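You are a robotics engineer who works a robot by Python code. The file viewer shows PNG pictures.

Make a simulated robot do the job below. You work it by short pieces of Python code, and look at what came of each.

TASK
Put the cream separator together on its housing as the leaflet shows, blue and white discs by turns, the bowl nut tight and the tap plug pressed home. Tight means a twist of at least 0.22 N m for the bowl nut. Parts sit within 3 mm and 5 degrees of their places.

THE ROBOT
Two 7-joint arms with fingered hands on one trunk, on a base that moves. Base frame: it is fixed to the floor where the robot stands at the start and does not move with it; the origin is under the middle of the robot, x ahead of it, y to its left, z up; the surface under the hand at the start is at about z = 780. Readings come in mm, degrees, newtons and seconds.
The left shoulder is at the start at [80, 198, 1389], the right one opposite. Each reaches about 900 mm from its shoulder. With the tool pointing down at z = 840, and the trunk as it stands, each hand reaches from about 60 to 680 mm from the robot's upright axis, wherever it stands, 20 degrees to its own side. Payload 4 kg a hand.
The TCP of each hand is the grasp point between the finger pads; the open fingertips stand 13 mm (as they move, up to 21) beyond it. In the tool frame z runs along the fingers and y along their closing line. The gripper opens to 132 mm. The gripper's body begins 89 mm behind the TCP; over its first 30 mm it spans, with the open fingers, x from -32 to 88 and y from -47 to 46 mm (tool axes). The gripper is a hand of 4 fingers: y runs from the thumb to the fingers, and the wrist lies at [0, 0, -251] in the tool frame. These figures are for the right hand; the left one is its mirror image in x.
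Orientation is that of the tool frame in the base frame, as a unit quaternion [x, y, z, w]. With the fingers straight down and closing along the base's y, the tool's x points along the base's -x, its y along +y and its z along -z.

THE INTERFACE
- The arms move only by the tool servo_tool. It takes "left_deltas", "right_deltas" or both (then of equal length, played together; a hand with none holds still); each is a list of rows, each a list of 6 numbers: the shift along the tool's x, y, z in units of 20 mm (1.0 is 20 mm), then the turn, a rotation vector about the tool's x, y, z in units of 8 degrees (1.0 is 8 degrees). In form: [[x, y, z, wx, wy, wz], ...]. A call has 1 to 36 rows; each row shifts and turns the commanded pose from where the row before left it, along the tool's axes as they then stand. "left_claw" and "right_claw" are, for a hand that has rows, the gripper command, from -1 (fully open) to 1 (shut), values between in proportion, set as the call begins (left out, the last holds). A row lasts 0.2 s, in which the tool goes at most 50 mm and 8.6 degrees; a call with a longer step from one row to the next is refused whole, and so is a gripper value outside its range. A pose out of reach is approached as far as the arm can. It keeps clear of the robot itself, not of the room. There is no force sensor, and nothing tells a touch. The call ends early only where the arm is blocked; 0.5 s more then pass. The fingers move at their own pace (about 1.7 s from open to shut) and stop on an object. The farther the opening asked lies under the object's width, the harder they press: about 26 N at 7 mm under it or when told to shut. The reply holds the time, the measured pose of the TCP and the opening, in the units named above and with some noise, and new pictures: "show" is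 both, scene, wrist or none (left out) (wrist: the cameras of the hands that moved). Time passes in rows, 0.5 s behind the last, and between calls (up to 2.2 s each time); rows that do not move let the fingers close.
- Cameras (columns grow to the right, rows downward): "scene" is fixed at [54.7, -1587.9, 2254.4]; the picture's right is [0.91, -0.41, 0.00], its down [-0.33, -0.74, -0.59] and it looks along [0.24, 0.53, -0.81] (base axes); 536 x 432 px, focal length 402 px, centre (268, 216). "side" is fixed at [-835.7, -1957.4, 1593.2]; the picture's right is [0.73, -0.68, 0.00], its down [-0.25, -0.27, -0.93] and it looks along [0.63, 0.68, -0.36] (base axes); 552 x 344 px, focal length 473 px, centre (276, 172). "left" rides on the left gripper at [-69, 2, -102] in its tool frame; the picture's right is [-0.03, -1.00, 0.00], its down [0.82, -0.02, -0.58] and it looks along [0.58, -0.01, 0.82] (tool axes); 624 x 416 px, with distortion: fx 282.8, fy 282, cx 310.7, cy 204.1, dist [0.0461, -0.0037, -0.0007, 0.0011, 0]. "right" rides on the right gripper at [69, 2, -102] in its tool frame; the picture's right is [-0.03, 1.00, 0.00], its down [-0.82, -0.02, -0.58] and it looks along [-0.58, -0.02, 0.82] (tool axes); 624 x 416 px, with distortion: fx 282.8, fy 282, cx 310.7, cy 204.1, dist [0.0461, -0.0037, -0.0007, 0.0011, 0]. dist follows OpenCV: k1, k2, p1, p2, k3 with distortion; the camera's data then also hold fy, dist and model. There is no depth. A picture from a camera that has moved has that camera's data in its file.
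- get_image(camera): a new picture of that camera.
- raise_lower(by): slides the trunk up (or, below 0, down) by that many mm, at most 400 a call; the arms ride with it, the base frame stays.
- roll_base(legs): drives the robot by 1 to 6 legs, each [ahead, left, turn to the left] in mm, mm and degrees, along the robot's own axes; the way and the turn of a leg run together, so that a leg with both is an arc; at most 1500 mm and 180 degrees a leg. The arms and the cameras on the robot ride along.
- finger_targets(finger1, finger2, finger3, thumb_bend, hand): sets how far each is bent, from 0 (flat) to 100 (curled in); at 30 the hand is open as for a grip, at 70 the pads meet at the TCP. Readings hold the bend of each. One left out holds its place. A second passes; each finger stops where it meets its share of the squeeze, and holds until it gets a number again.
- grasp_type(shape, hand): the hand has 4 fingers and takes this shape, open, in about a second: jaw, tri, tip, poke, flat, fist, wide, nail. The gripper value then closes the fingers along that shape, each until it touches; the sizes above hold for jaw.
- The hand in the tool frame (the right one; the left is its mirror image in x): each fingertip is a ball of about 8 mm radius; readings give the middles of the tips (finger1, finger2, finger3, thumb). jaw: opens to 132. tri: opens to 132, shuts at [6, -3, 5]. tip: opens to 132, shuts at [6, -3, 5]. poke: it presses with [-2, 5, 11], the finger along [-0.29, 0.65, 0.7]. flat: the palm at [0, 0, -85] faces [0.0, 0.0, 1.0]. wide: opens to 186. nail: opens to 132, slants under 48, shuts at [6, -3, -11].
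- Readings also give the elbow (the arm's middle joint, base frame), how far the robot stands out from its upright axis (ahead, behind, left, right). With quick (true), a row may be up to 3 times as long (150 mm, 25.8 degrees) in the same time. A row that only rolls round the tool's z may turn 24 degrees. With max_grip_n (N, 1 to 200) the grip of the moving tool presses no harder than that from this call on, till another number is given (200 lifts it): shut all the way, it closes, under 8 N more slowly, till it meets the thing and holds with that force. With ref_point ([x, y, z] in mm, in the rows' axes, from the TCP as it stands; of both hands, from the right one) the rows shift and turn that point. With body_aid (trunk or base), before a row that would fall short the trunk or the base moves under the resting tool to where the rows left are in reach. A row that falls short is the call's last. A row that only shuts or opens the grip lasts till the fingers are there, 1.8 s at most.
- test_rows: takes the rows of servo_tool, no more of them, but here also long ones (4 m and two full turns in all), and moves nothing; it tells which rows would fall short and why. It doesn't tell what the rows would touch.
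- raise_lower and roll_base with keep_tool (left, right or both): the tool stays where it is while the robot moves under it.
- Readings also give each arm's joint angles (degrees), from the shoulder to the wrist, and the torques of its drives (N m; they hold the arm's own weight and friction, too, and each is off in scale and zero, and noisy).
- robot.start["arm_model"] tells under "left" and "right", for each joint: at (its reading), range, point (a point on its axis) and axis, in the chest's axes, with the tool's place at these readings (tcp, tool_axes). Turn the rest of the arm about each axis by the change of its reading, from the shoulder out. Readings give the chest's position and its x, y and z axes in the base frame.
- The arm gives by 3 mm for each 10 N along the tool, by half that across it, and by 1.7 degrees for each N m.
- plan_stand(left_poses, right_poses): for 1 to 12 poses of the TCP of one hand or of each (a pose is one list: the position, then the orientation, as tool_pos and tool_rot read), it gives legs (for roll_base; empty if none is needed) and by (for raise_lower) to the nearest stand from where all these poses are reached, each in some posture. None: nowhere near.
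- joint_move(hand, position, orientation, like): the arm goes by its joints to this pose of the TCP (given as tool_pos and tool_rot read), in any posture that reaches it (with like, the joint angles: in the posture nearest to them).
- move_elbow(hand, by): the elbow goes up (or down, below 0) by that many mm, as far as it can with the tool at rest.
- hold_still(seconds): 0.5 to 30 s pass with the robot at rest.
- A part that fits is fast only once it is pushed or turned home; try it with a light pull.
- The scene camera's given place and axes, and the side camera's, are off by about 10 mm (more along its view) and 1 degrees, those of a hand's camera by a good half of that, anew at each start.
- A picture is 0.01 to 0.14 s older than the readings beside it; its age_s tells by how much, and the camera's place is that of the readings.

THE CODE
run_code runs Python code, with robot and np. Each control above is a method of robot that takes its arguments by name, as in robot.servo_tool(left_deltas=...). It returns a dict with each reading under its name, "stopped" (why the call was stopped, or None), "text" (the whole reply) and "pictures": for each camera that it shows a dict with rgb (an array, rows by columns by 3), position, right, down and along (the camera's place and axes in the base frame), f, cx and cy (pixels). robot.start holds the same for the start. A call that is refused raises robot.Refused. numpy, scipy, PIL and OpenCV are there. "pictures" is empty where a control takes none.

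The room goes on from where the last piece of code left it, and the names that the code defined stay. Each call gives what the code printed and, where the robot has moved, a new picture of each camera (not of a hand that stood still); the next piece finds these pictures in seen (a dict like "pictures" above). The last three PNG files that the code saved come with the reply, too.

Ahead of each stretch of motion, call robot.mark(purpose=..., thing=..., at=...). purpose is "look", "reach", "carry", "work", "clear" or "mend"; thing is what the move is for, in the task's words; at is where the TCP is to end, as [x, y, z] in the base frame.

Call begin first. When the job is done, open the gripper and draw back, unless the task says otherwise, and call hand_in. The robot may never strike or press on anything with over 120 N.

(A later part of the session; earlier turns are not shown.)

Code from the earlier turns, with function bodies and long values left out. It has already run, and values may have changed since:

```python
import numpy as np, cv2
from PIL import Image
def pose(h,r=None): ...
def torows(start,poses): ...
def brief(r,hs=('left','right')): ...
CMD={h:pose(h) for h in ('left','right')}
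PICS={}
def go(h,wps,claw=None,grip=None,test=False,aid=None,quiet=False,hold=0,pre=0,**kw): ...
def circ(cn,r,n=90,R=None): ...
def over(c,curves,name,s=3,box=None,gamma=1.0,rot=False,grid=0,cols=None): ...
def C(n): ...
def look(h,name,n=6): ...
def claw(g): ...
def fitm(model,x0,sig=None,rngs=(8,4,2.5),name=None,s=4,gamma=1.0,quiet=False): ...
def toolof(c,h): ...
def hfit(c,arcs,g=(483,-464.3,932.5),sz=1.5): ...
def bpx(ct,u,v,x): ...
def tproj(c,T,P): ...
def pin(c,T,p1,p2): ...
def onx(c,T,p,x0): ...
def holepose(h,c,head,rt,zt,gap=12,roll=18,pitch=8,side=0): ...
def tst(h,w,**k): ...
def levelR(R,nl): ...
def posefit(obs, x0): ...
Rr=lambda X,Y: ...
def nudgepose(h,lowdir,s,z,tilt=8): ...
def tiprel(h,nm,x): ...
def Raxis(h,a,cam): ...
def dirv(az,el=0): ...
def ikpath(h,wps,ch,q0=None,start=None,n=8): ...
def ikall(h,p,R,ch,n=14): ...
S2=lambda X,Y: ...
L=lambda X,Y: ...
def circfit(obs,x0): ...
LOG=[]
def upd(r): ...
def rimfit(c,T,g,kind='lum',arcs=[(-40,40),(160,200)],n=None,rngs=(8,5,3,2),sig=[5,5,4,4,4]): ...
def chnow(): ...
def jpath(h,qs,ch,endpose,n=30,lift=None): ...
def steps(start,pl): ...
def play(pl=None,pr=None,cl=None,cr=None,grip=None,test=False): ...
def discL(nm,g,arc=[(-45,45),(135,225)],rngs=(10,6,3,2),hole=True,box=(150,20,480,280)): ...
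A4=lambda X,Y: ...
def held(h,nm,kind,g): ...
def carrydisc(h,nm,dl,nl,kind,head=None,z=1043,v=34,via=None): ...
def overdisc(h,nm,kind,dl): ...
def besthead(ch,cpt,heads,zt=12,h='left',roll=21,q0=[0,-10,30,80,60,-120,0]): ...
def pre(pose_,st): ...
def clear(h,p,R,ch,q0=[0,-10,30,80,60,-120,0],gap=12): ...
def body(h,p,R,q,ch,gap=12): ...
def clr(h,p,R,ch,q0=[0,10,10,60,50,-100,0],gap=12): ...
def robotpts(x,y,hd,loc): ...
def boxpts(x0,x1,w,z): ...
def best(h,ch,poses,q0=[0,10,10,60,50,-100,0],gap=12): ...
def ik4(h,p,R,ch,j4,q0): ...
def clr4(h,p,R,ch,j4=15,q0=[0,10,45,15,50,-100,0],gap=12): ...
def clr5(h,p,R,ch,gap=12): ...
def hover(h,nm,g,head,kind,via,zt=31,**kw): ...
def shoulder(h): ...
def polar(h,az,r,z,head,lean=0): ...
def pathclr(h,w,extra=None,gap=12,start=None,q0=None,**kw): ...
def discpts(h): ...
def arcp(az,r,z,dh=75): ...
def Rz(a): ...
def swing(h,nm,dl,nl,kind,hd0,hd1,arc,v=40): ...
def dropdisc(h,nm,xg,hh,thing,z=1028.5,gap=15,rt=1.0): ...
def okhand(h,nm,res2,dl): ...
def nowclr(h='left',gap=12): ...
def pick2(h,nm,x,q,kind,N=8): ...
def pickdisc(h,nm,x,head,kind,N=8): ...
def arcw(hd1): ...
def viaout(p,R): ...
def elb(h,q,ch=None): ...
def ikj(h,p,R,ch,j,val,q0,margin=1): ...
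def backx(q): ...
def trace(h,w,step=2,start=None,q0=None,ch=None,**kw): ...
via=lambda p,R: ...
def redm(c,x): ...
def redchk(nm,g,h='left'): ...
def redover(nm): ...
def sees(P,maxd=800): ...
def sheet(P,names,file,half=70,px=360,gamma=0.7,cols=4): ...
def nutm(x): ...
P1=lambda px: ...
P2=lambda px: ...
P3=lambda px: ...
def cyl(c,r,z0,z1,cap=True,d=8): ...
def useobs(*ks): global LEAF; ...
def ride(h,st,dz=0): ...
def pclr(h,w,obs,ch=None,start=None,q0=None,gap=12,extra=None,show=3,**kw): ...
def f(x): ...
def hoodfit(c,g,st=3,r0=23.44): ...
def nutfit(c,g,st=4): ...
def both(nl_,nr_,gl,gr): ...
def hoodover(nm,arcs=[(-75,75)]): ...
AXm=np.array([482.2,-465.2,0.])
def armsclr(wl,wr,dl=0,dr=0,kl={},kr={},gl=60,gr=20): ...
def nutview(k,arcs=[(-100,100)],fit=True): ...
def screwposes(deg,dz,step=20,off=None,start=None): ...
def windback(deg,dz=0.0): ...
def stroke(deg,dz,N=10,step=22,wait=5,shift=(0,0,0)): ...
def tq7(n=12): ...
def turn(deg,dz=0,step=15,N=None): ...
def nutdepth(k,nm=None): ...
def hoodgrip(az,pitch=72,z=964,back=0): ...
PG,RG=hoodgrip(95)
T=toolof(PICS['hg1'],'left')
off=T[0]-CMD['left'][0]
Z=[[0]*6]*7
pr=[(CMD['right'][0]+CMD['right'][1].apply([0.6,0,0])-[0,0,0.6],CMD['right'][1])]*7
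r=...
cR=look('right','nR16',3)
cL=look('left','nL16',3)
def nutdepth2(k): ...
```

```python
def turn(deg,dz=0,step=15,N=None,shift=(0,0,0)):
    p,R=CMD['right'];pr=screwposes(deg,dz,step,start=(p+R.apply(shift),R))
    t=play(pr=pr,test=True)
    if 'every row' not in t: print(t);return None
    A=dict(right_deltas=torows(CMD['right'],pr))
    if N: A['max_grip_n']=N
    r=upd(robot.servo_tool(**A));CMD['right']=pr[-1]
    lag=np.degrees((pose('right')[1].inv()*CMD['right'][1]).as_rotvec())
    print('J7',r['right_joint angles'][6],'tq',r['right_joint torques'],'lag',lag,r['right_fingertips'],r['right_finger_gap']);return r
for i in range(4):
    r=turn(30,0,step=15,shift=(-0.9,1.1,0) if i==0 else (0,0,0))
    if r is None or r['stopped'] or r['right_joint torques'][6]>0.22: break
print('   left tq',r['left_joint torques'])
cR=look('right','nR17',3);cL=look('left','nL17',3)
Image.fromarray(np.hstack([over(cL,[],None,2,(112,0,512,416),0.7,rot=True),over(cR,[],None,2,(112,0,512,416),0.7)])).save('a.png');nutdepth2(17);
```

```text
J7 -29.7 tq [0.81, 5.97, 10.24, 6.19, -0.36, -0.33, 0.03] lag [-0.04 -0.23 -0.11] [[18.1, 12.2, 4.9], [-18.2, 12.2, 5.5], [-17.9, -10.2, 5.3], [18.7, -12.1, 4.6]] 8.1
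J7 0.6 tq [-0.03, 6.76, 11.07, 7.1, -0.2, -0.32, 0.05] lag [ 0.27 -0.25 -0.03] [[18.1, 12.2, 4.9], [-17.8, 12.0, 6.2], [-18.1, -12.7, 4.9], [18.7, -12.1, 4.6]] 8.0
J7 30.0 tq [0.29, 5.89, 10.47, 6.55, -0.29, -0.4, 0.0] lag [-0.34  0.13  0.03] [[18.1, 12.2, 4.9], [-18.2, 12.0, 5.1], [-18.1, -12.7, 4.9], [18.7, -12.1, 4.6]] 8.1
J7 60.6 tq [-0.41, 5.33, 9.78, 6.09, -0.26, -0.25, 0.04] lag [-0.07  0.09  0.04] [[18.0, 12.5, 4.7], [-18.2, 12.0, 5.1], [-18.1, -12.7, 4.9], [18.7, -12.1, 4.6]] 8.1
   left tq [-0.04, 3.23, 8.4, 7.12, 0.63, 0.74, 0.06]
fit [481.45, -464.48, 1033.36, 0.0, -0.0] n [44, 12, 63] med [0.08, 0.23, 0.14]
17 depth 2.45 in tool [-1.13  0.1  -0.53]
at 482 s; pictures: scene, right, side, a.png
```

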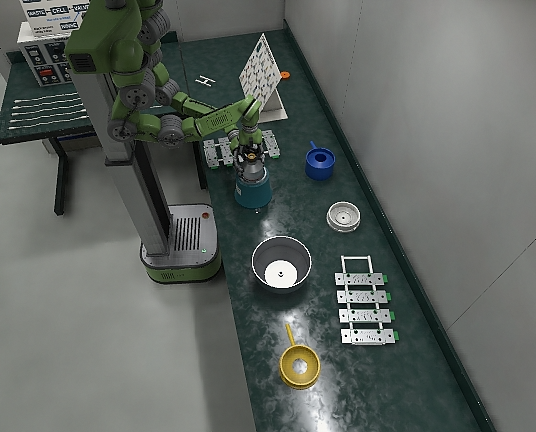

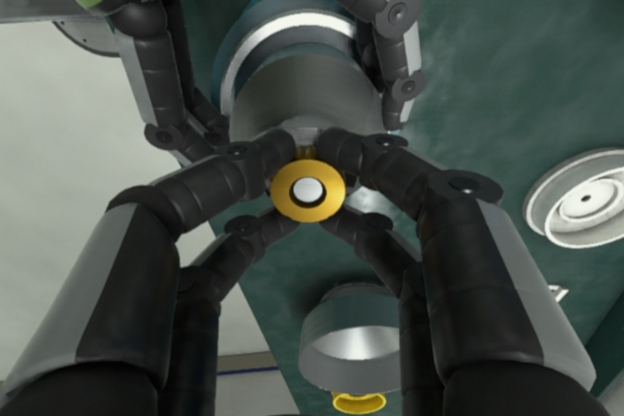

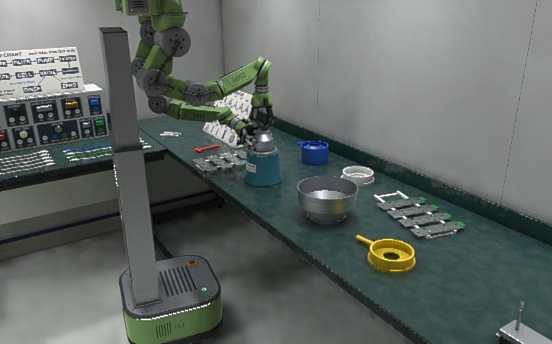

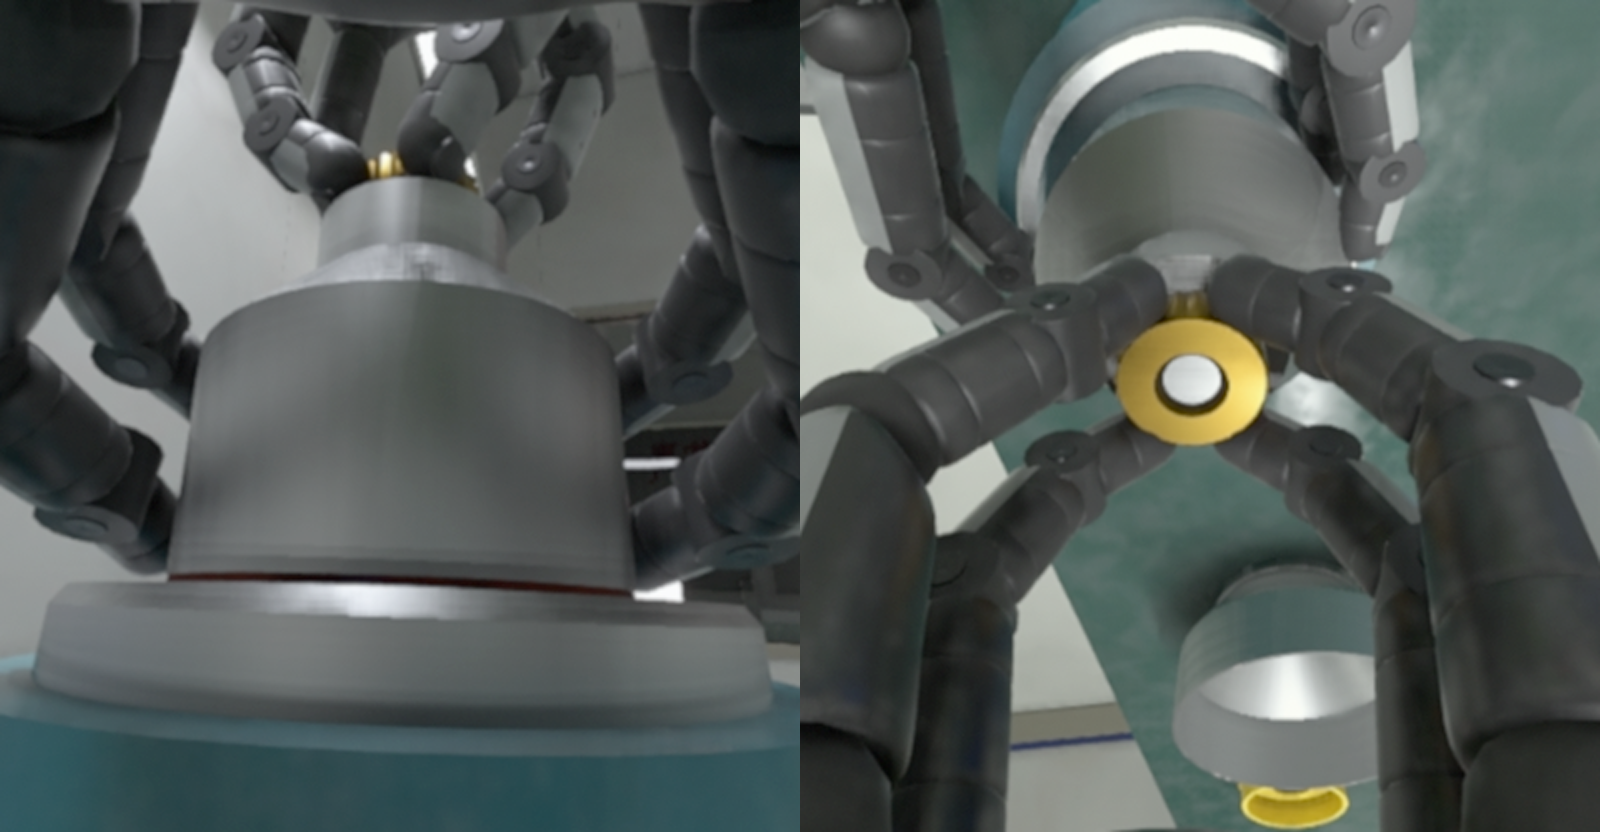

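```python
for i in range(3):
    r=turn(31,0,step=16)
    if r is None or r['stopped'] or r['right_joint torques'][6]>0.22: break
print('   left tq',r['left_joint torques'])
cR=look('right','nR18',3);cL=look('left','nL18',3)
Image.fromarray(np.hstack([over(cL,[],None,2,(112,0,512,416),0.7,rot=True),over(cR,[],None,2,(112,0,512,416),0.7)])).save('a.png');nutdepth2(18);
```

```text
J7 93.5 tq [0.1, 6.33, 10.13, 6.27, -0.28, -0.39, 0.04] lag [-0.04  0.11 -0.01] [[18.0, 12.5, 4.7], [-18.5, 12.4, 6.3], [-18.1, -12.7, 4.9], [18.7, -12.1, 4.6]] 8.0
J7 121.6 tq [0.04, 5.52, 10.41, 6.54, -0.11, -0.25, 0.03] lag [-0.02  0.23 -0.05] [[18.0, 12.5, 4.7], [-18.5, 12.4, 6.3], [-18.1, -12.7, 4.9], [18.7, -12.1, 4.6]] 8.1
J7 150.8 tq [-0.79, 5.06, 9.28, 6.47, 0.01, -0.4, -0.02] lag [ 0.02  0.11 -0.15] [[18.8, 10.6, 5.0], [-17.8, 12.5, 4.3], [-18.1, -12.7, 4.9], [18.7, -12.1, 4.6]] 8.0
   left tq [0.29, 4.02, 8.92, 7.77, 0.87, 0.91, 0.06]
fit [480.79, -463.56, 1030.38, -0.0, -0.0] n [44, 7, 37] med [0.47, 0.19, 0.3]
18 depth 2.18 in tool [-1.76 -0.33  0.93]
at 485 s; pictures: scene, right, side, a.png
```

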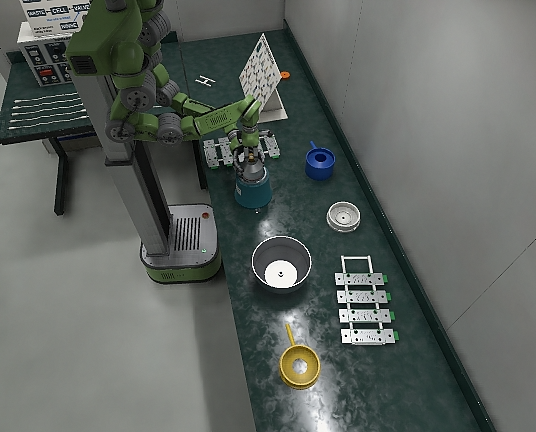

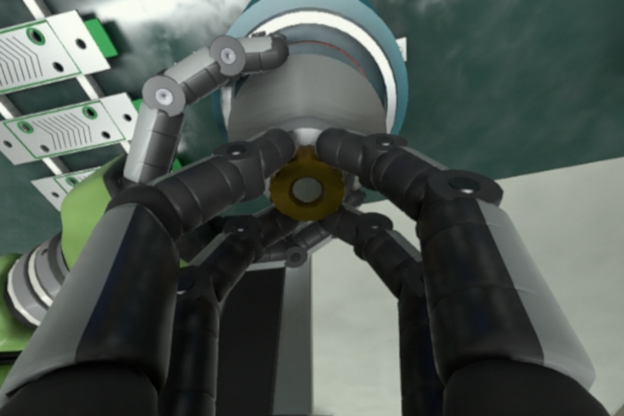

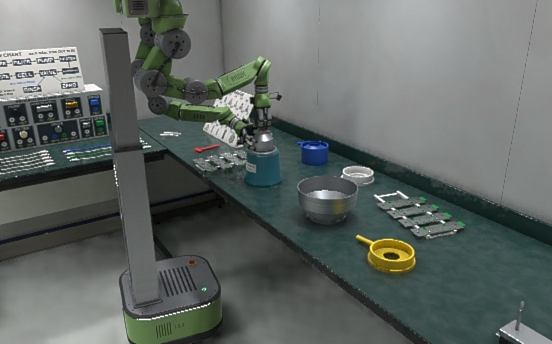

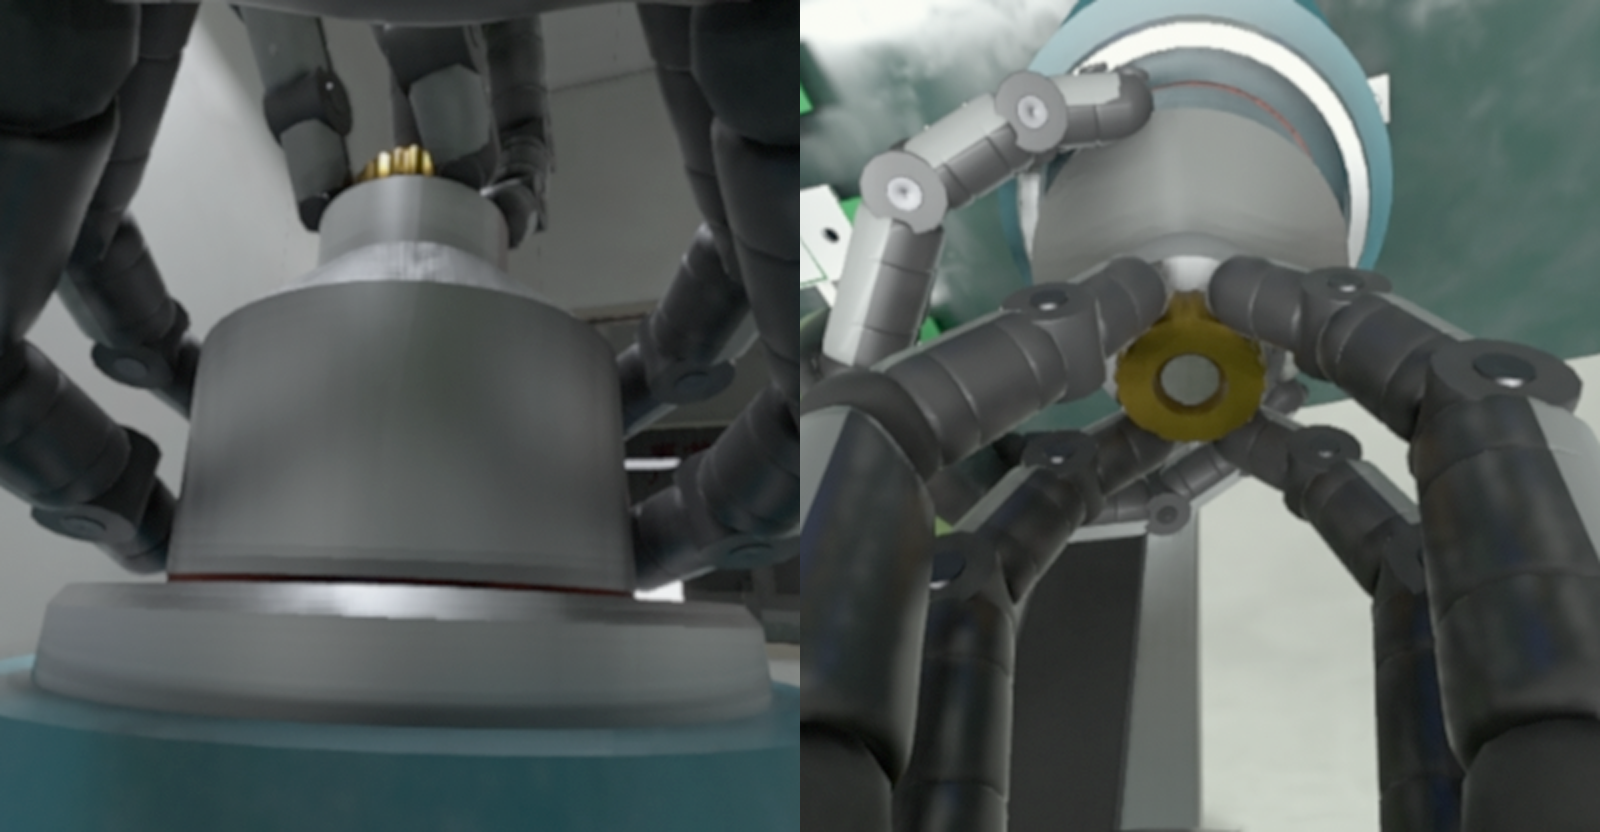

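```python
r=windback(312,0.0);brief(r,('right',));cR=look('right','nR19',3);cL=look('left','nL19',3)
Image.fromarray(np.hstack([over(cL,[],None,6,(250,270,370,380),0.7,rot=True),over(cR,[],None,6,(250,125,370,235),0.7)])).save('a.png');nutdepth2(19);
```

```text
t 489.5 stopped None base [121.4, -157.1, -20.8]
 right pos [ 479.5 -465.3 1033.1] z-axis [-0.008, -0.001, -1.0] gap 34.4 bend [60.0, 60.0, 60.0, 60.0] J [-6.1, -27.6, 78.8, 63.8, 65.4, -154.5, -149.4]
   tq [-0.27, 7.56, 10.64, 7.0, 0.05, -0.22, -0.02]
fit [481.88, -462.93, 1033.11, 0.0, -0.0] n [44, 0, 59] med [0.23, None, 0.19]
19 depth 2.17 in tool [-0.08 -1.13 -1.61]
at 490 s; pictures: scene, right, side, a.png
```

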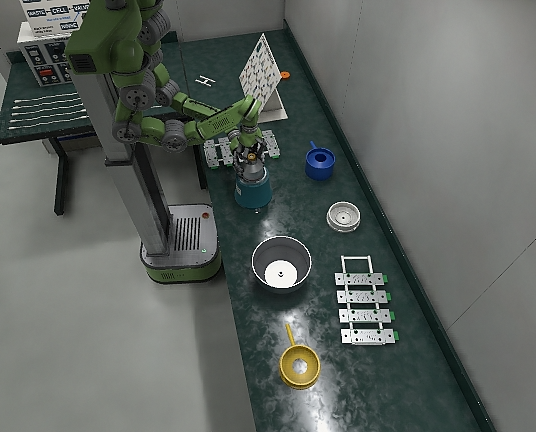

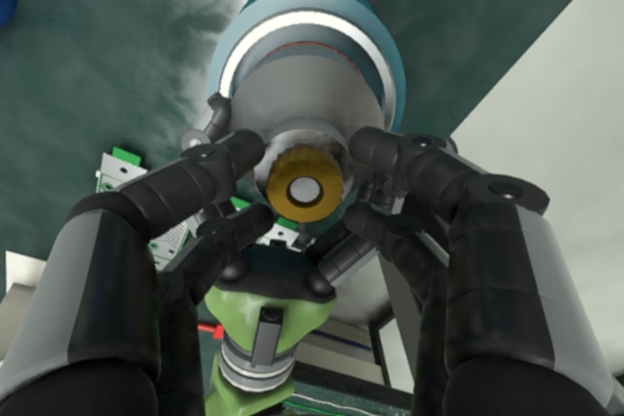

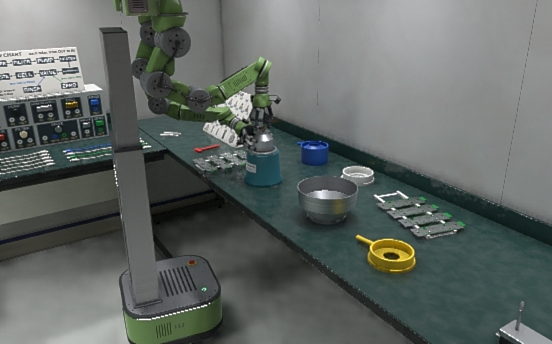

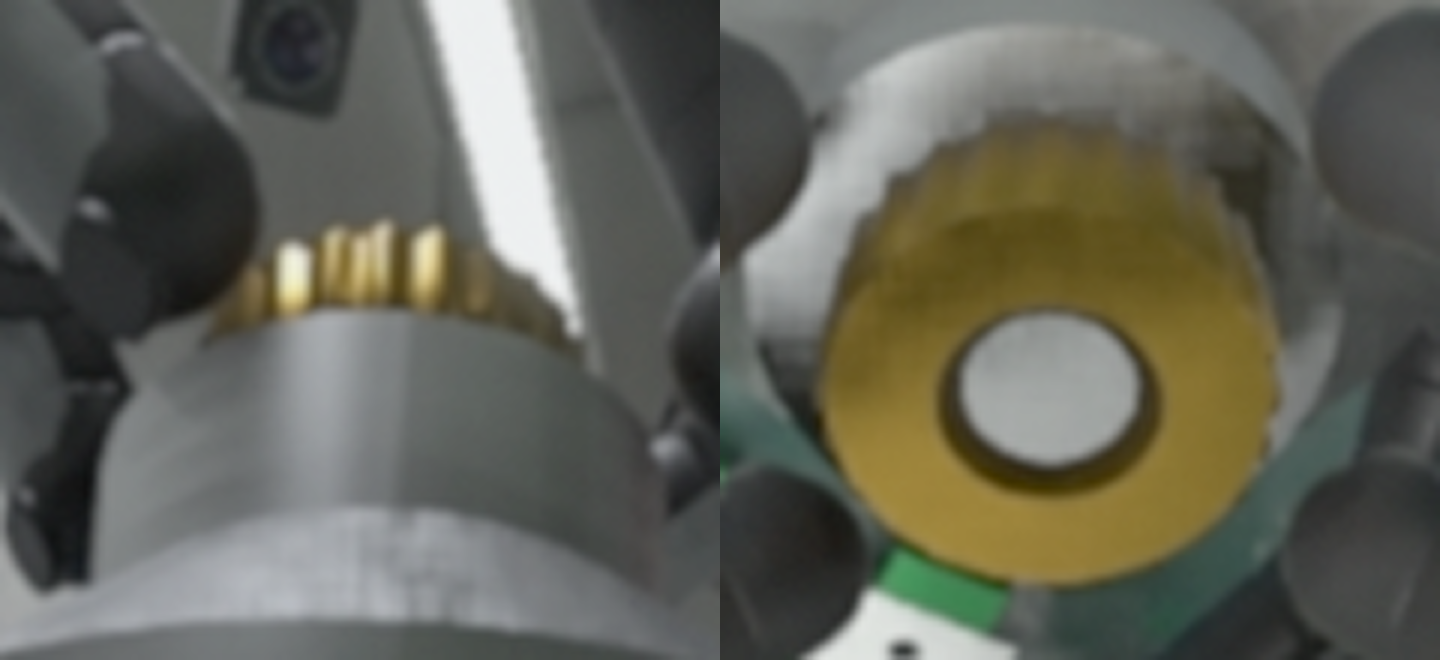

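```python
r=stroke(30,0,N=14,step=15,wait=6,shift=(0.7,-0.6,0));print(r['right_joint torques'],r['right_fingertips'])
for i in range(7):
    if r is None or r['stopped'] or r['right_joint torques'][6]>0.15 or r['right_joint angles'][6]>120: break
    r=turn(40,0,step=20)
print('   left tq',r['left_joint torques'])
cR=look('right','nR20',3);cL=look('left','nL20',3)
Image.fromarray(np.hstack([over(cL,[],None,2,(112,0,512,416),0.7,rot=True),over(cR,[],None,2,(112,0,512,416),0.7)])).save('a.png');nutdepth2(20);
```

```text
[0.32, 8.29, 12.19, 7.73, -0.61, -0.29, 0.06] [[17.7, 13.2, 2.4], [-18.1, 7.2, 1.2], [-18.2, -9.7, 3.2], [19.7, -9.8, 2.0]]
J7 -86.6 tq [0.54, 7.48, 11.3, 7.56, -0.88, -0.59, 0.02] lag [ 0.36  0.01 -0.01] [[17.7, 13.2, 2.4], [-18.0, 5.8, 0.8], [-17.5, -9.0, 3.1], [20.3, -9.8, 3.1]] 15.3
J7 -51.5 tq [-0.37, 7.25, 11.4, 7.7, -0.46, -0.41, -0.07] lag [ 0.11 -0.   -0.11] [[17.7, 13.2, 2.4], [-18.0, 5.8, 0.8], [-17.5, -9.0, 3.1], [20.3, -9.8, 3.1]] 14.8
J7 -10.6 tq [1.14, 2.93, 4.9, 2.76, -0.94, -0.16, -0.09] lag [-0.18  0.19 -0.13] [[17.0, 6.5, 0.8], [-17.4, 5.1, 0.7], [-18.5, -4.3, 0.4], [18.7, -5.8, 1.9]] 11.8
J7 29.6 tq [0.32, 2.37, 12.75, 3.33, -0.56, 0.17, -0.1] lag [-0.13  0.56 -0.34] [[17.9, 13.7, 5.9], [-17.7, 14.4, 6.4], [-18.6, -13.4, 4.5], [17.8, -13.1, 5.1]] 10.5
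J7 68.6 tq [-1.27, 6.72, 10.81, 6.64, 0.76, 0.7, 0.24] lag [-0.23  0.4   0.  ] [[17.9, 13.7, 5.9], [-18.0, 14.5, 6.1], [-18.2, -12.5, 5.7], [17.8, -13.1, 5.1]] 8.7
   left tq [-2.97, 12.08, 13.46, 10.33, 2.15, 2.02, 0.26]
fit [482.61, -463.76, 1032.34, 0.0, 0.0] n [41, 10, 58] med [0.45, 0.5, 0.27]
20 depth 1.46 in tool [-1.14  3.48  0.45]
at 498 s; pictures: scene, right, left, side, a.png
```

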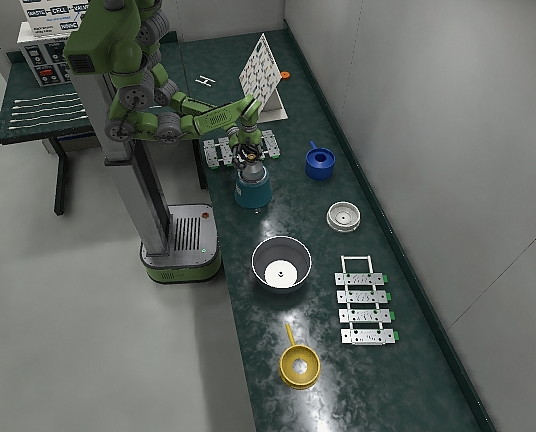

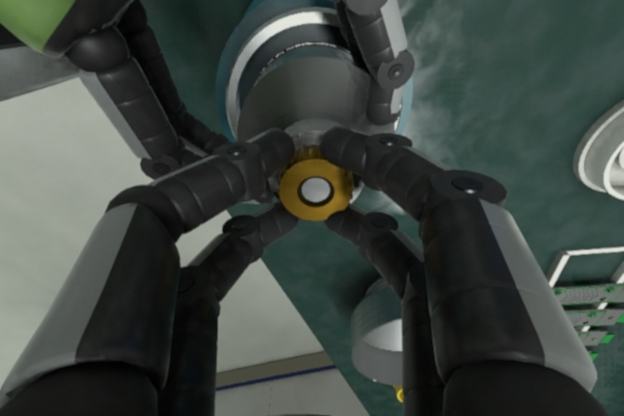

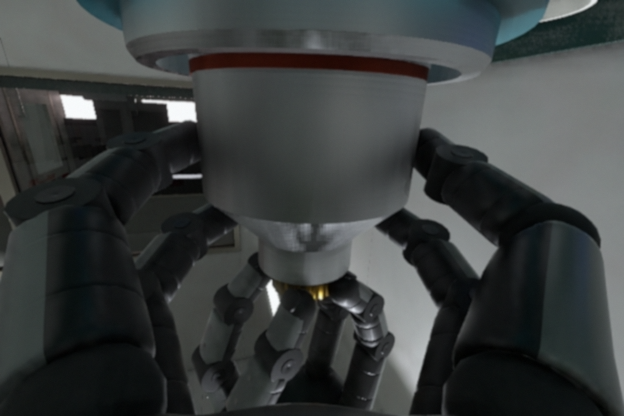

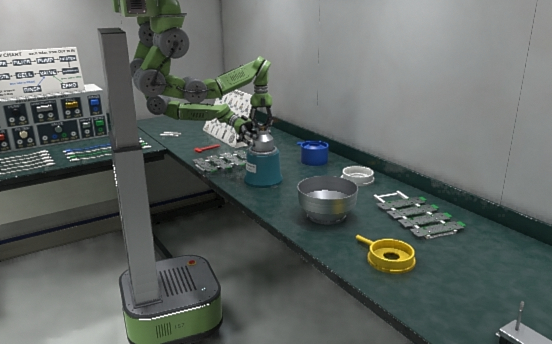

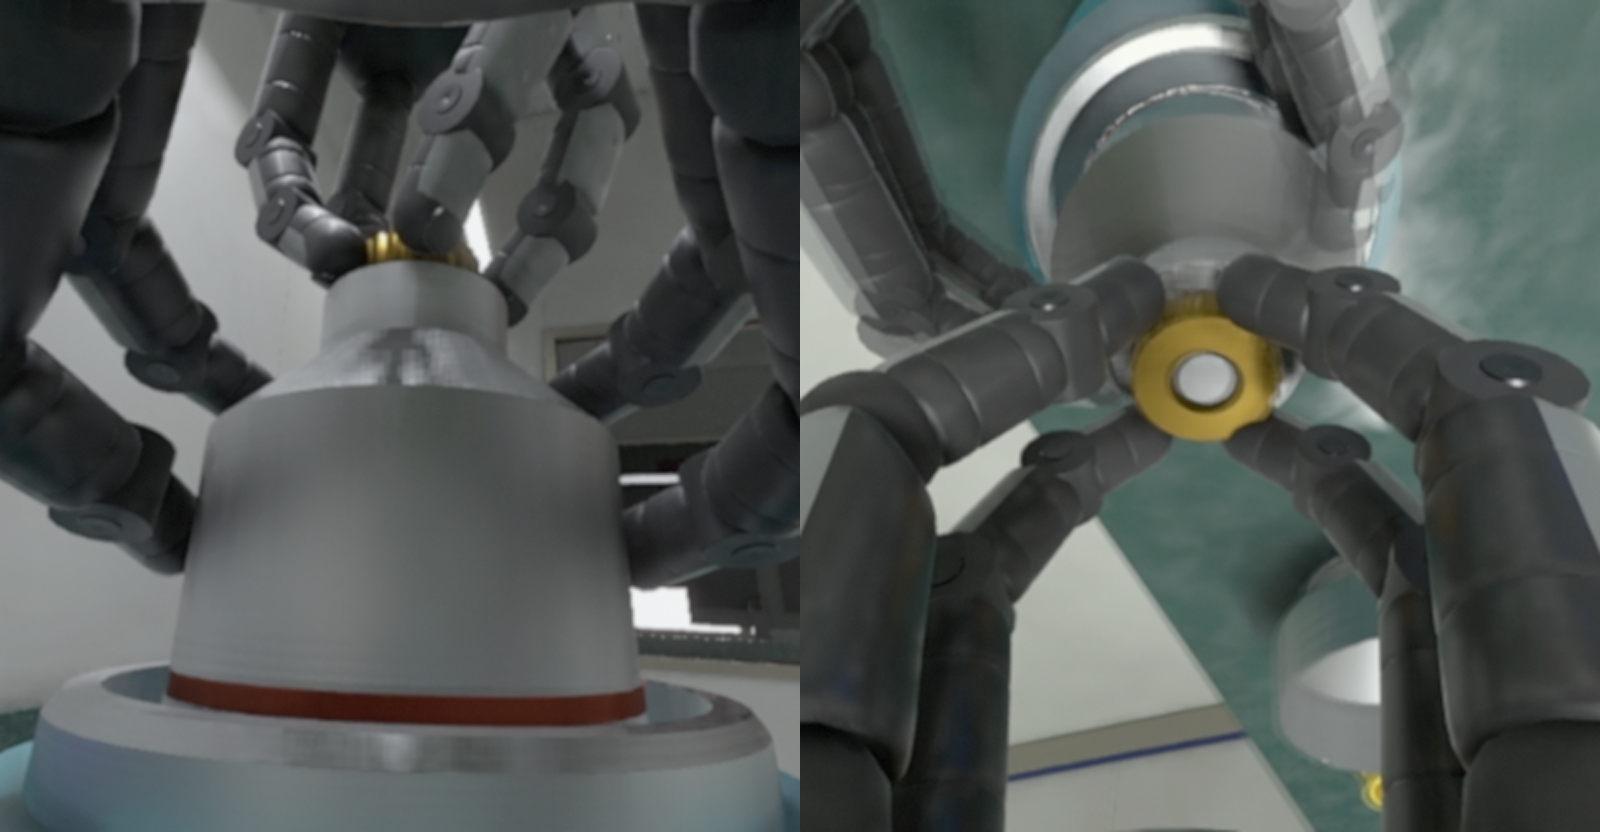

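```python
for l in LOG[-8:]:
    a=[s for s in l.split('\n') if s.startswith(('t:','left_tool_pos','left_tool_rot','left_joint','left_fingertips','left_finger_gap','right_tool_pos','right_joint','chest pos','trunk','robot x','stopped','chest axes'))];print('\n'.join(a));print()
print(CMD['left'][0],CMD['right'][0])
g_=robot.get_image(camera='left');print(g_.keys())
```

```text
t: 485.1
left_tool_pos: [481.8, -459.4, 961.6]
left_tool_rot: [0.596, -0.549, 0.432, 0.396]
left_finger_gap: 82.3
left_fingertips: [[-18.3, 48.1, 5.8], [17.8, 49.2, 5.2], [18.1, -48.2, 5.3], [-18.9, -52.2, 5.6]]
left_joint angles: [-28.0, -25.0, 34.1, 77.3, 76.4, -44.5, -150.6]
left_joint torques: [0.29, 4.02, 8.92, 7.77, 0.87, 0.91, 0.06]
right_tool_pos: [481.5, -464.4, 1033.6]
right_joint angles: [-6.1, -35.8, 96.4, 48.2, 53.4, -139.4, 150.8]
right_joint torques: [-0.79, 5.06, 9.28, 6.47, 0.01, -0.4, -0.02]
trunk travel left (down, up): [-821.0, 19.0]
robot x, y, heading: [121.4, -157.1, -20.8]
chest position: [123.6, -157.4, 1408.3]
chest axes: [[0.9344, -0.3561, -0.0012], [0.3561, 0.9344, 0.0003], [0.001, -0.0007, 1.0]]

t: 489.5
left_tool_pos: [481.8, -459.8, 961.5]
left_tool_rot: [0.597, -0.547, 0.432, 0.397]
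left_finger_gap: 81.8
left_fingertips: [[-18.3, 48.1, 5.8], [18.1, 48.8, 5.4], [17.7, -48.9, 5.2], [-19.0, -50.9, 5.9]]
left_joint angles: [-28.0, -23.3, 30.9, 78.4, 76.8, -44.3, -151.0]
left_joint torques: [0.22, 4.31, 8.75, 7.39, 0.8, 0.71, -0.01]
right_tool_pos: [479.5, -465.3, 1033.1]
right_joint angles: [-6.1, -27.6, 78.8, 63.8, 65.4, -154.5, -149.4]
right_joint torques: [-0.27, 7.56, 10.64, 7.0, 0.05, -0.22, -0.02]
trunk travel left (down, up): [-819.0, 21.0]
robot x, y, heading: [121.4, -157.1, -20.8]
chest position: [123.3, -158.5, 1414.2]
chest axes: [[0.9344, -0.3562, -0.0012], [0.3562, 0.9344, 0.0004], [0.001, -0.0008, 1.0]]

t: 492.2
left_tool_pos: [482.0, -459.2, 961.5]
left_tool_rot: [0.597, -0.548, 0.43, 0.397]
left_finger_gap: 80.2
left_fingertips: [[-17.8, 46.4, 4.3], [17.7, 47.1, 5.6], [17.9, -48.3, 4.7], [-18.2, -48.6, 4.9]]
left_joint angles: [-27.9, -23.2, 30.9, 78.3, 76.8, -44.6, -150.9]
left_joint torques: [-0.56, 4.0, 8.72, 7.66, 0.82, 0.8, -0.03]
right_tool_pos: [482.0, -463.1, 1033.3]
right_joint angles: [-5.9, -30.6, 84.6, 58.7, 60.3, -148.1, -124.9]
right_joint torques: [0.32, 8.29, 12.19, 7.73, -0.61, -0.29, 0.06]
trunk travel left (down, up): [-824.0, 16.0]
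robot x, y, heading: [121.4, -157.0, -20.8]
chest position: [123.2, -158.0, 1414.2]
chest axes: [[0.9345, -0.3561, -0.0011], [0.3561, 0.9345, 0.0001], [0.0009, -0.0005, 1.0]]

t: 493.1
left_tool_pos: [481.8, -459.2, 961.4]
left_tool_rot: [0.596, -0.549, 0.431, 0.397]
left_finger_gap: 80.9
left_fingertips: [[-17.8, 46.4, 4.3], [17.8, 48.2, 5.4], [17.9, -48.3, 4.7], [-19.2, -49.8, 4.7]]
left_joint angles: [-28.0, -23.7, 31.6, 78.8, 76.1, -44.7, -150.0]
left_joint torques: [-0.04, 5.19, 8.71, 7.32, 0.9, 1.01, -0.01]
right_tool_pos: [481.7, -464.2, 1032.3]
right_joint angles: [-5.8, -32.1, 89.2, 54.3, 58.6, -145.8, -86.6]
right_joint torques: [0.54, 7.48, 11.3, 7.56, -0.88, -0.59, 0.02]
trunk travel left (down, up): [-824.0, 16.0]
robot x, y, heading: [121.4, -157.0, -20.8]
chest position: [122.5, -156.7, 1410.5]
chest axes: [[0.9345, -0.3561, -0.0012], [0.3561, 0.9345, -0.0001], [0.0011, -0.0004, 1.0]]

t: 494.0
left_tool_pos: [481.9, -459.3, 961.3]
left_tool_rot: [0.597, -0.547, 0.432, 0.396]
left_finger_gap: 80.5
left_fingertips: [[-18.4, 47.4, 4.2], [18.3, 48.7, 5.8], [17.9, -48.3, 4.7], [-19.2, -49.8, 4.7]]
left_joint angles: [-28.0, -23.7, 31.5, 78.9, 76.3, -44.6, -150.2]
left_joint torques: [-0.18, 5.24, 9.14, 7.85, 0.95, 0.97, 0.04]
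right_tool_pos: [482.1, -464.0, 1032.3]
right_joint angles: [-6.0, -35.5, 96.3, 47.7, 53.2, -138.9, -51.5]
right_joint torques: [-0.37, 7.25, 11.4, 7.7, -0.46, -0.41, -0.07]
trunk travel left (down, up): [-820.0, 20.0]
robot x, y, heading: [121.4, -157.1, -20.8]
chest position: [122.6, -157.1, 1410.6]
chest axes: [[0.9344, -0.3562, -0.0014], [0.3562, 0.9344, 0.0002], [0.0012, -0.0007, 1.0]]

t: 494.9
left_tool_pos: [479.8, -457.5, 958.3]
left_tool_rot: [0.598, -0.55, 0.428, 0.395]
left_finger_gap: 82.1
left_fingertips: [[-17.9, 47.1, 4.0], [16.9, 48.1, 6.5], [18.7, -50.2, 6.4], [-18.2, -51.1, 4.3]]
left_joint angles: [-27.9, -23.5, 31.5, 78.3, 75.8, -45.0, -149.7]
left_joint torques: [-1.05, 8.57, 12.86, 12.62, 1.95, 1.15, -0.51]
right_tool_pos: [483.5, -462.4, 1042.4]
right_joint angles: [-6.2, -35.1, 97.4, 46.8, 53.8, -140.1, -10.6]
right_joint torques: [1.14, 2.93, 4.9, 2.76, -0.94, -0.16, -0.09]
trunk travel left (down, up): [-820.0, 20.0]
robot x, y, heading: [121.4, -157.0, -20.8]
chest position: [121.3, -154.7, 1410.3]
chest axes: [[0.9345, -0.356, 0.0005], [0.356, 0.9345, -0.001], [-0.0001, 0.0011, 1.0]]

t: 496.3
left_tool_pos: [479.5, -457.0, 957.8]
left_tool_rot: [0.605, -0.55, 0.422, 0.392]
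left_finger_gap: 81.3
left_fingertips: [[-19.0, 46.1, 4.3], [17.7, 47.1, 5.9], [18.0, -48.5, 5.9], [-17.7, -48.5, 4.5]]
left_joint angles: [-27.9, -23.8, 32.3, 78.2, 74.3, -45.5, -147.5]
left_joint torques: [-1.52, 11.82, 15.35, 14.19, 3.09, 2.33, -0.45]
right_tool_pos: [481.0, -463.2, 1040.4]
right_joint angles: [-6.3, -35.5, 97.5, 47.0, 53.4, -140.1, 29.6]
right_joint torques: [0.32, 2.37, 12.75, 3.33, -0.56, 0.17, -0.1]
trunk travel left (down, up): [-820.0, 20.0]
robot x, y, heading: [121.4, -157.1, -20.8]
chest position: [121.3, -155.0, 1409.5]
chest axes: [[0.9344, -0.3561, 0.0011], [0.3561, 0.9344, -0.0007], [-0.0008, 0.001, 1.0]]

t: 497.8
left_tool_pos: [480.0, -452.6, 963.1]
left_tool_rot: [0.595, -0.553, 0.428, 0.396]
left_finger_gap: 80.6
left_fingertips: [[-18.6, 47.4, 4.0], [17.5, 48.5, 5.5], [17.5, -51.5, 5.4], [-18.2, -48.2, 5.5]]
left_joint angles: [-27.1, -24.5, 32.0, 79.4, 76.1, -46.6, -149.4]
left_joint torques: [-2.97, 12.08, 13.46, 10.33, 2.15, 2.02, 0.26]
right_tool_pos: [482.4, -463.4, 1034.9]
right_joint angles: [-5.9, -34.9, 96.3, 46.9, 53.6, -139.6, 68.6]
right_joint torques: [-1.27, 6.72, 10.81, 6.64, 0.76, 0.7, 0.24]
trunk travel left (down, up): [-820.0, 20.0]
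robot x, y, heading: [121.4, -157.1, -20.8]
chest position: [122.2, -153.8, 1409.0]
chest axes: [[0.9344, -0.3562, 0.0004], [0.3562, 0.9344, -0.0022], [0.0004, 0.0022, 1.0]]

[ 481.1  -459.65  963.96] [ 480.22 -464.26 1033.24]
dict_keys(['stopped', 'text', 'taken', 'pictures'])
at 498 s; pictures: none, as the robot has not moved
```

```python
r=upd(robot.hold_still(seconds=0.5));brief(r);print(r['left_fingertips'],r['right_fingertips'],r['chest position'])
cL=look('left','nL21',3);cR=look('right','nR21',3)
hh=hfit(cR,[(-100,30)]);print(toolof(PICS['nL21'],'left')[0],toolof(PICS['nL20'],'left')[0]);nutdepth2(21)
over(cL,[circ(AXm+[0,0,980],45.8),circ(AXm+[0,0,932.4],62),circ(AXm+[0,0,935],45.8),circ(AXm+[0,0,1018.7],23.4)],'a.png',2.5,None,0.7,rot=True)
over(cR,[circ(AXm+[0,0,980],45.8),circ(AXm+[0,0,932.4],55.5),circ(AXm+[0,0,935],45.8),circ(AXm+[0,0,1018.7],23.4)],'b.png',4,(180,0,440,260),0.7);
```

```text
t 499.0 stopped None base [121.4, -157.1, -20.8]
 left pos [ 482.3 -457.9  972.3] z-axis [0.086, -0.951, -0.297] gap 79.6 bend [44.0, 46.0, 47.0, 46.0] J [-27.7, -24.2, 32.2, 79.6, 76.4, -44.9, -149.0]
   tq [-1.41, 1.09, 4.24, 2.45, -0.7, -0.48, -0.33]
 right pos [ 479.3 -463.1 1032.9] z-axis [-0.005, 0.001, -1.0] gap 8.3 bend [67.0, 67.0, 67.0, 67.0] J [-5.8, -35.1, 96.2, 47.1, 53.5, -139.3, 68.9]
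   tq [-1.53, 7.16, 11.07, 7.44, 0.56, 0.44, -0.15]
[[-17.8, 50.7, 5.4], [18.1, 47.3, 4.6], [18.2, -45.6, 5.6], [-18.4, -48.5, 4.4]] [[17.9, 13.7, 5.9], [-17.8, 13.2, 5.3], [-18.2, -12.5, 5.7], [17.8, -13.1, 5.1]] [121.2, -154.9, 1409.9]
fit [480.93, -463.75, 939.03] n [16] med [0.16]
[ 483.79 -459.41  972.87] [ 481.82 -456.2   979.03]
fit [480.94, -464.25, 1032.74, 0.0, 0.0] n [44, 12, 72] med [0.2, 0.72, 0.29]
21 depth 1.50 in tool [-0.84  1.43  0.52]
at 501 s; pictures: scene, left, side, a.png, b.png
```

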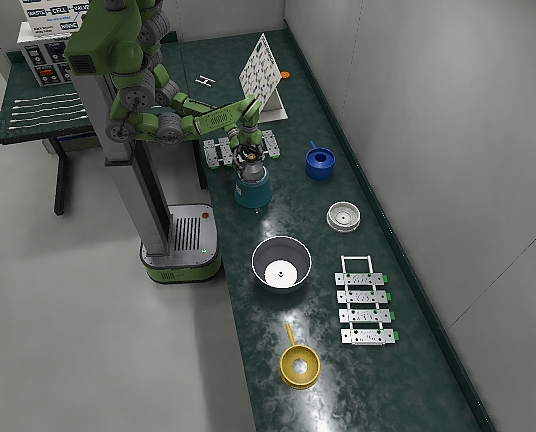

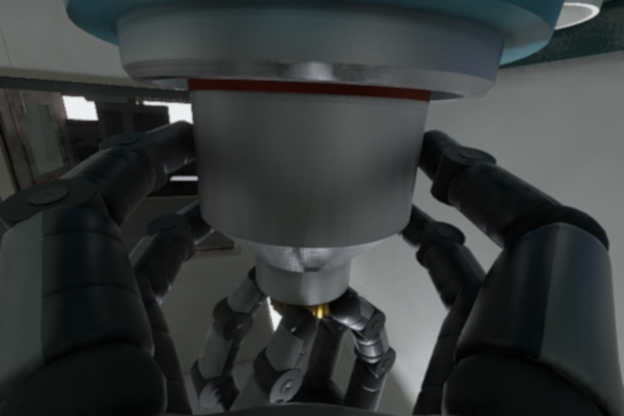

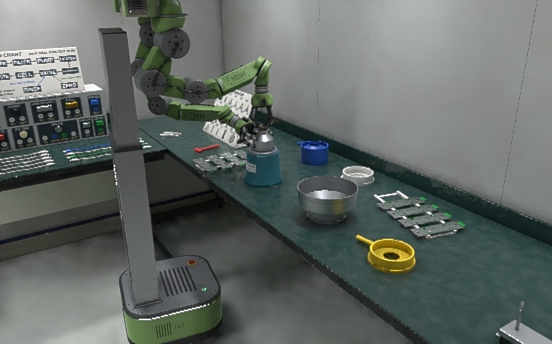

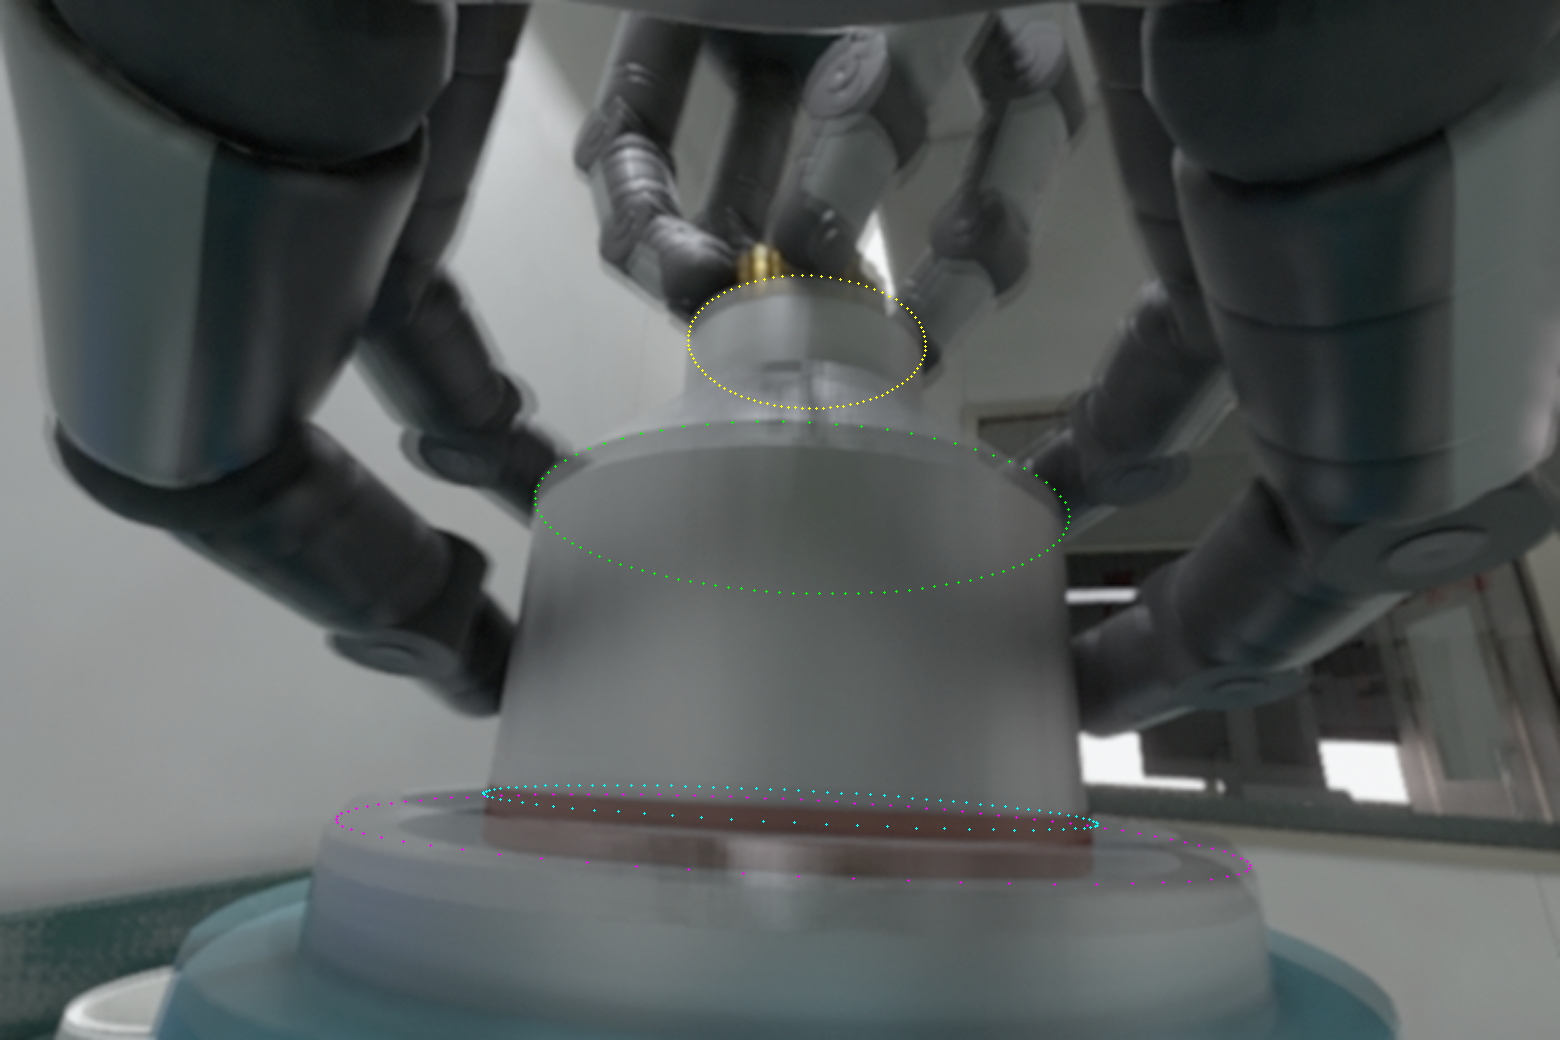

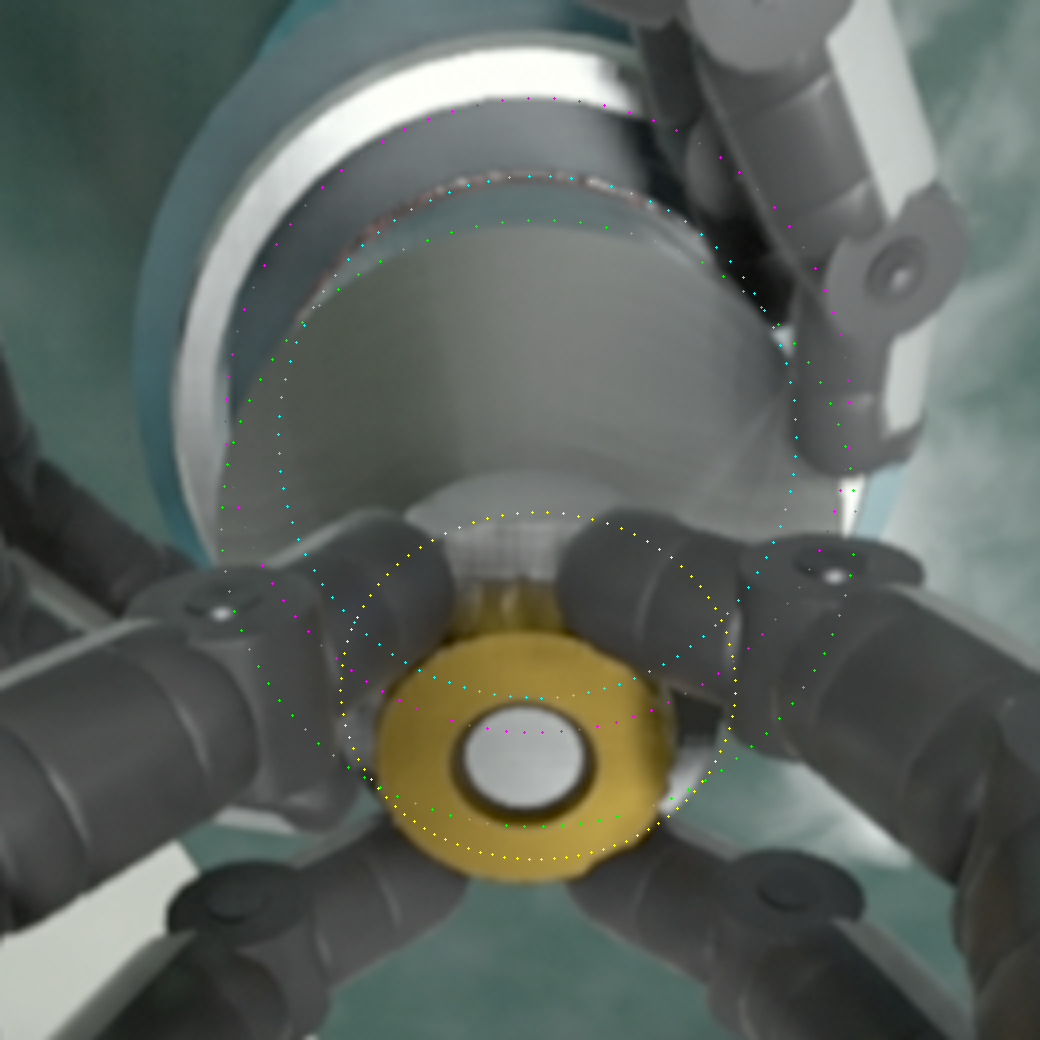

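```python
robot.mark(purpose='mend',thing='grip on hood and bowl nut',at=[482.,-465.,1033.])
Z=[[0]*6]*4
r=upd(robot.servo_tool(left_deltas=Z,right_deltas=Z,left_claw=claw(108),right_claw=claw(33)));brief(r);print(r['left_fingertips'],r['right_fingertips'],r['chest position'])
ims=[]
for i in range(3):
    g_=robot.get_image(camera='left');p_=g_['pictures']['left'];print(g_['text'][:80],p_['position']);ims.append(np.asarray(p_['rgb'],float))
print([np.abs(a-ims[0]).mean() for a in ims])
cL=look('left','nL22',3);cR=look('right','nR22',3);hh=hfit(cR,[(-100,30)]);nutdepth2(22)
over(cL,[circ(AXm+[0,0,980],45.8),circ(AXm+[0,0,932.4],62),circ(AXm+[0,0,935],45.8),circ(AXm+[0,0,1018.7],23.4)],'a.png',2.5,None,0.7,rot=True)
over(cR,[circ(AXm+[0,0,980],45.8),circ(AXm+[0,0,932.4],55.5),circ(AXm+[0,0,935],45.8),circ(AXm+[0,0,1018.7],23.4)],'b.png',4,(180,0,440,260),0.7);
```

```text
t 502.4 stopped None base [121.4, -157.0, -20.8]
 left pos [ 481.2 -459.4  963. ] z-axis [0.081, -0.947, -0.312] gap 106.2 bend [37.0, 38.0, 37.0, 38.0] J [-28.0, -23.7, 31.5, 78.9, 76.3, -44.6, -150.2]
   tq [-0.51, 4.37, 8.5, 7.23, 0.83, 0.54, 0.0]
 right pos [ 482.2 -464.3 1033.4] z-axis [-0.003, 0.001, -1.0] gap 31.0 bend [60.0, 60.0, 60.0, 61.0] J [-6.0, -35.1, 96.3, 47.1, 53.5, -139.4, 68.8]
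   tq [-0.24, 7.2, 11.02, 6.73, -0.02, -0.04, -0.09]
[[-18.6, 61.8, 5.3], [18.7, 61.1, 6.3], [18.1, -61.3, 5.0], [-17.9, -61.8, 6.4]] [[17.5, 24.5, 4.8], [-18.4, 25.4, 6.0], [-18.8, -24.1, 6.2], [19.0, -24.0, 4.7]] [123.1, -157.8, 1409.9]
taken [ 469.4 -343.   929.5]
taken [ 469.4 -343.   929.5]
taken [ 469.4 -343.   929.5]
[np.float64(0.0), np.float64(1.218911797337278), np.float64(4.6511623726166995)]
fit [481.91, -464.0, 932.2] n [22] med [0.07]
fit [482.16, -464.34, 1031.79, -0.0, -0.0] n [44, 12, 72] med [0.12, 0.85, 0.29]
22 depth 1.50 in tool [-1.27 -0.11  0.21]
at 502 s; pictures: scene, right, left, side, a.png, b.png
```

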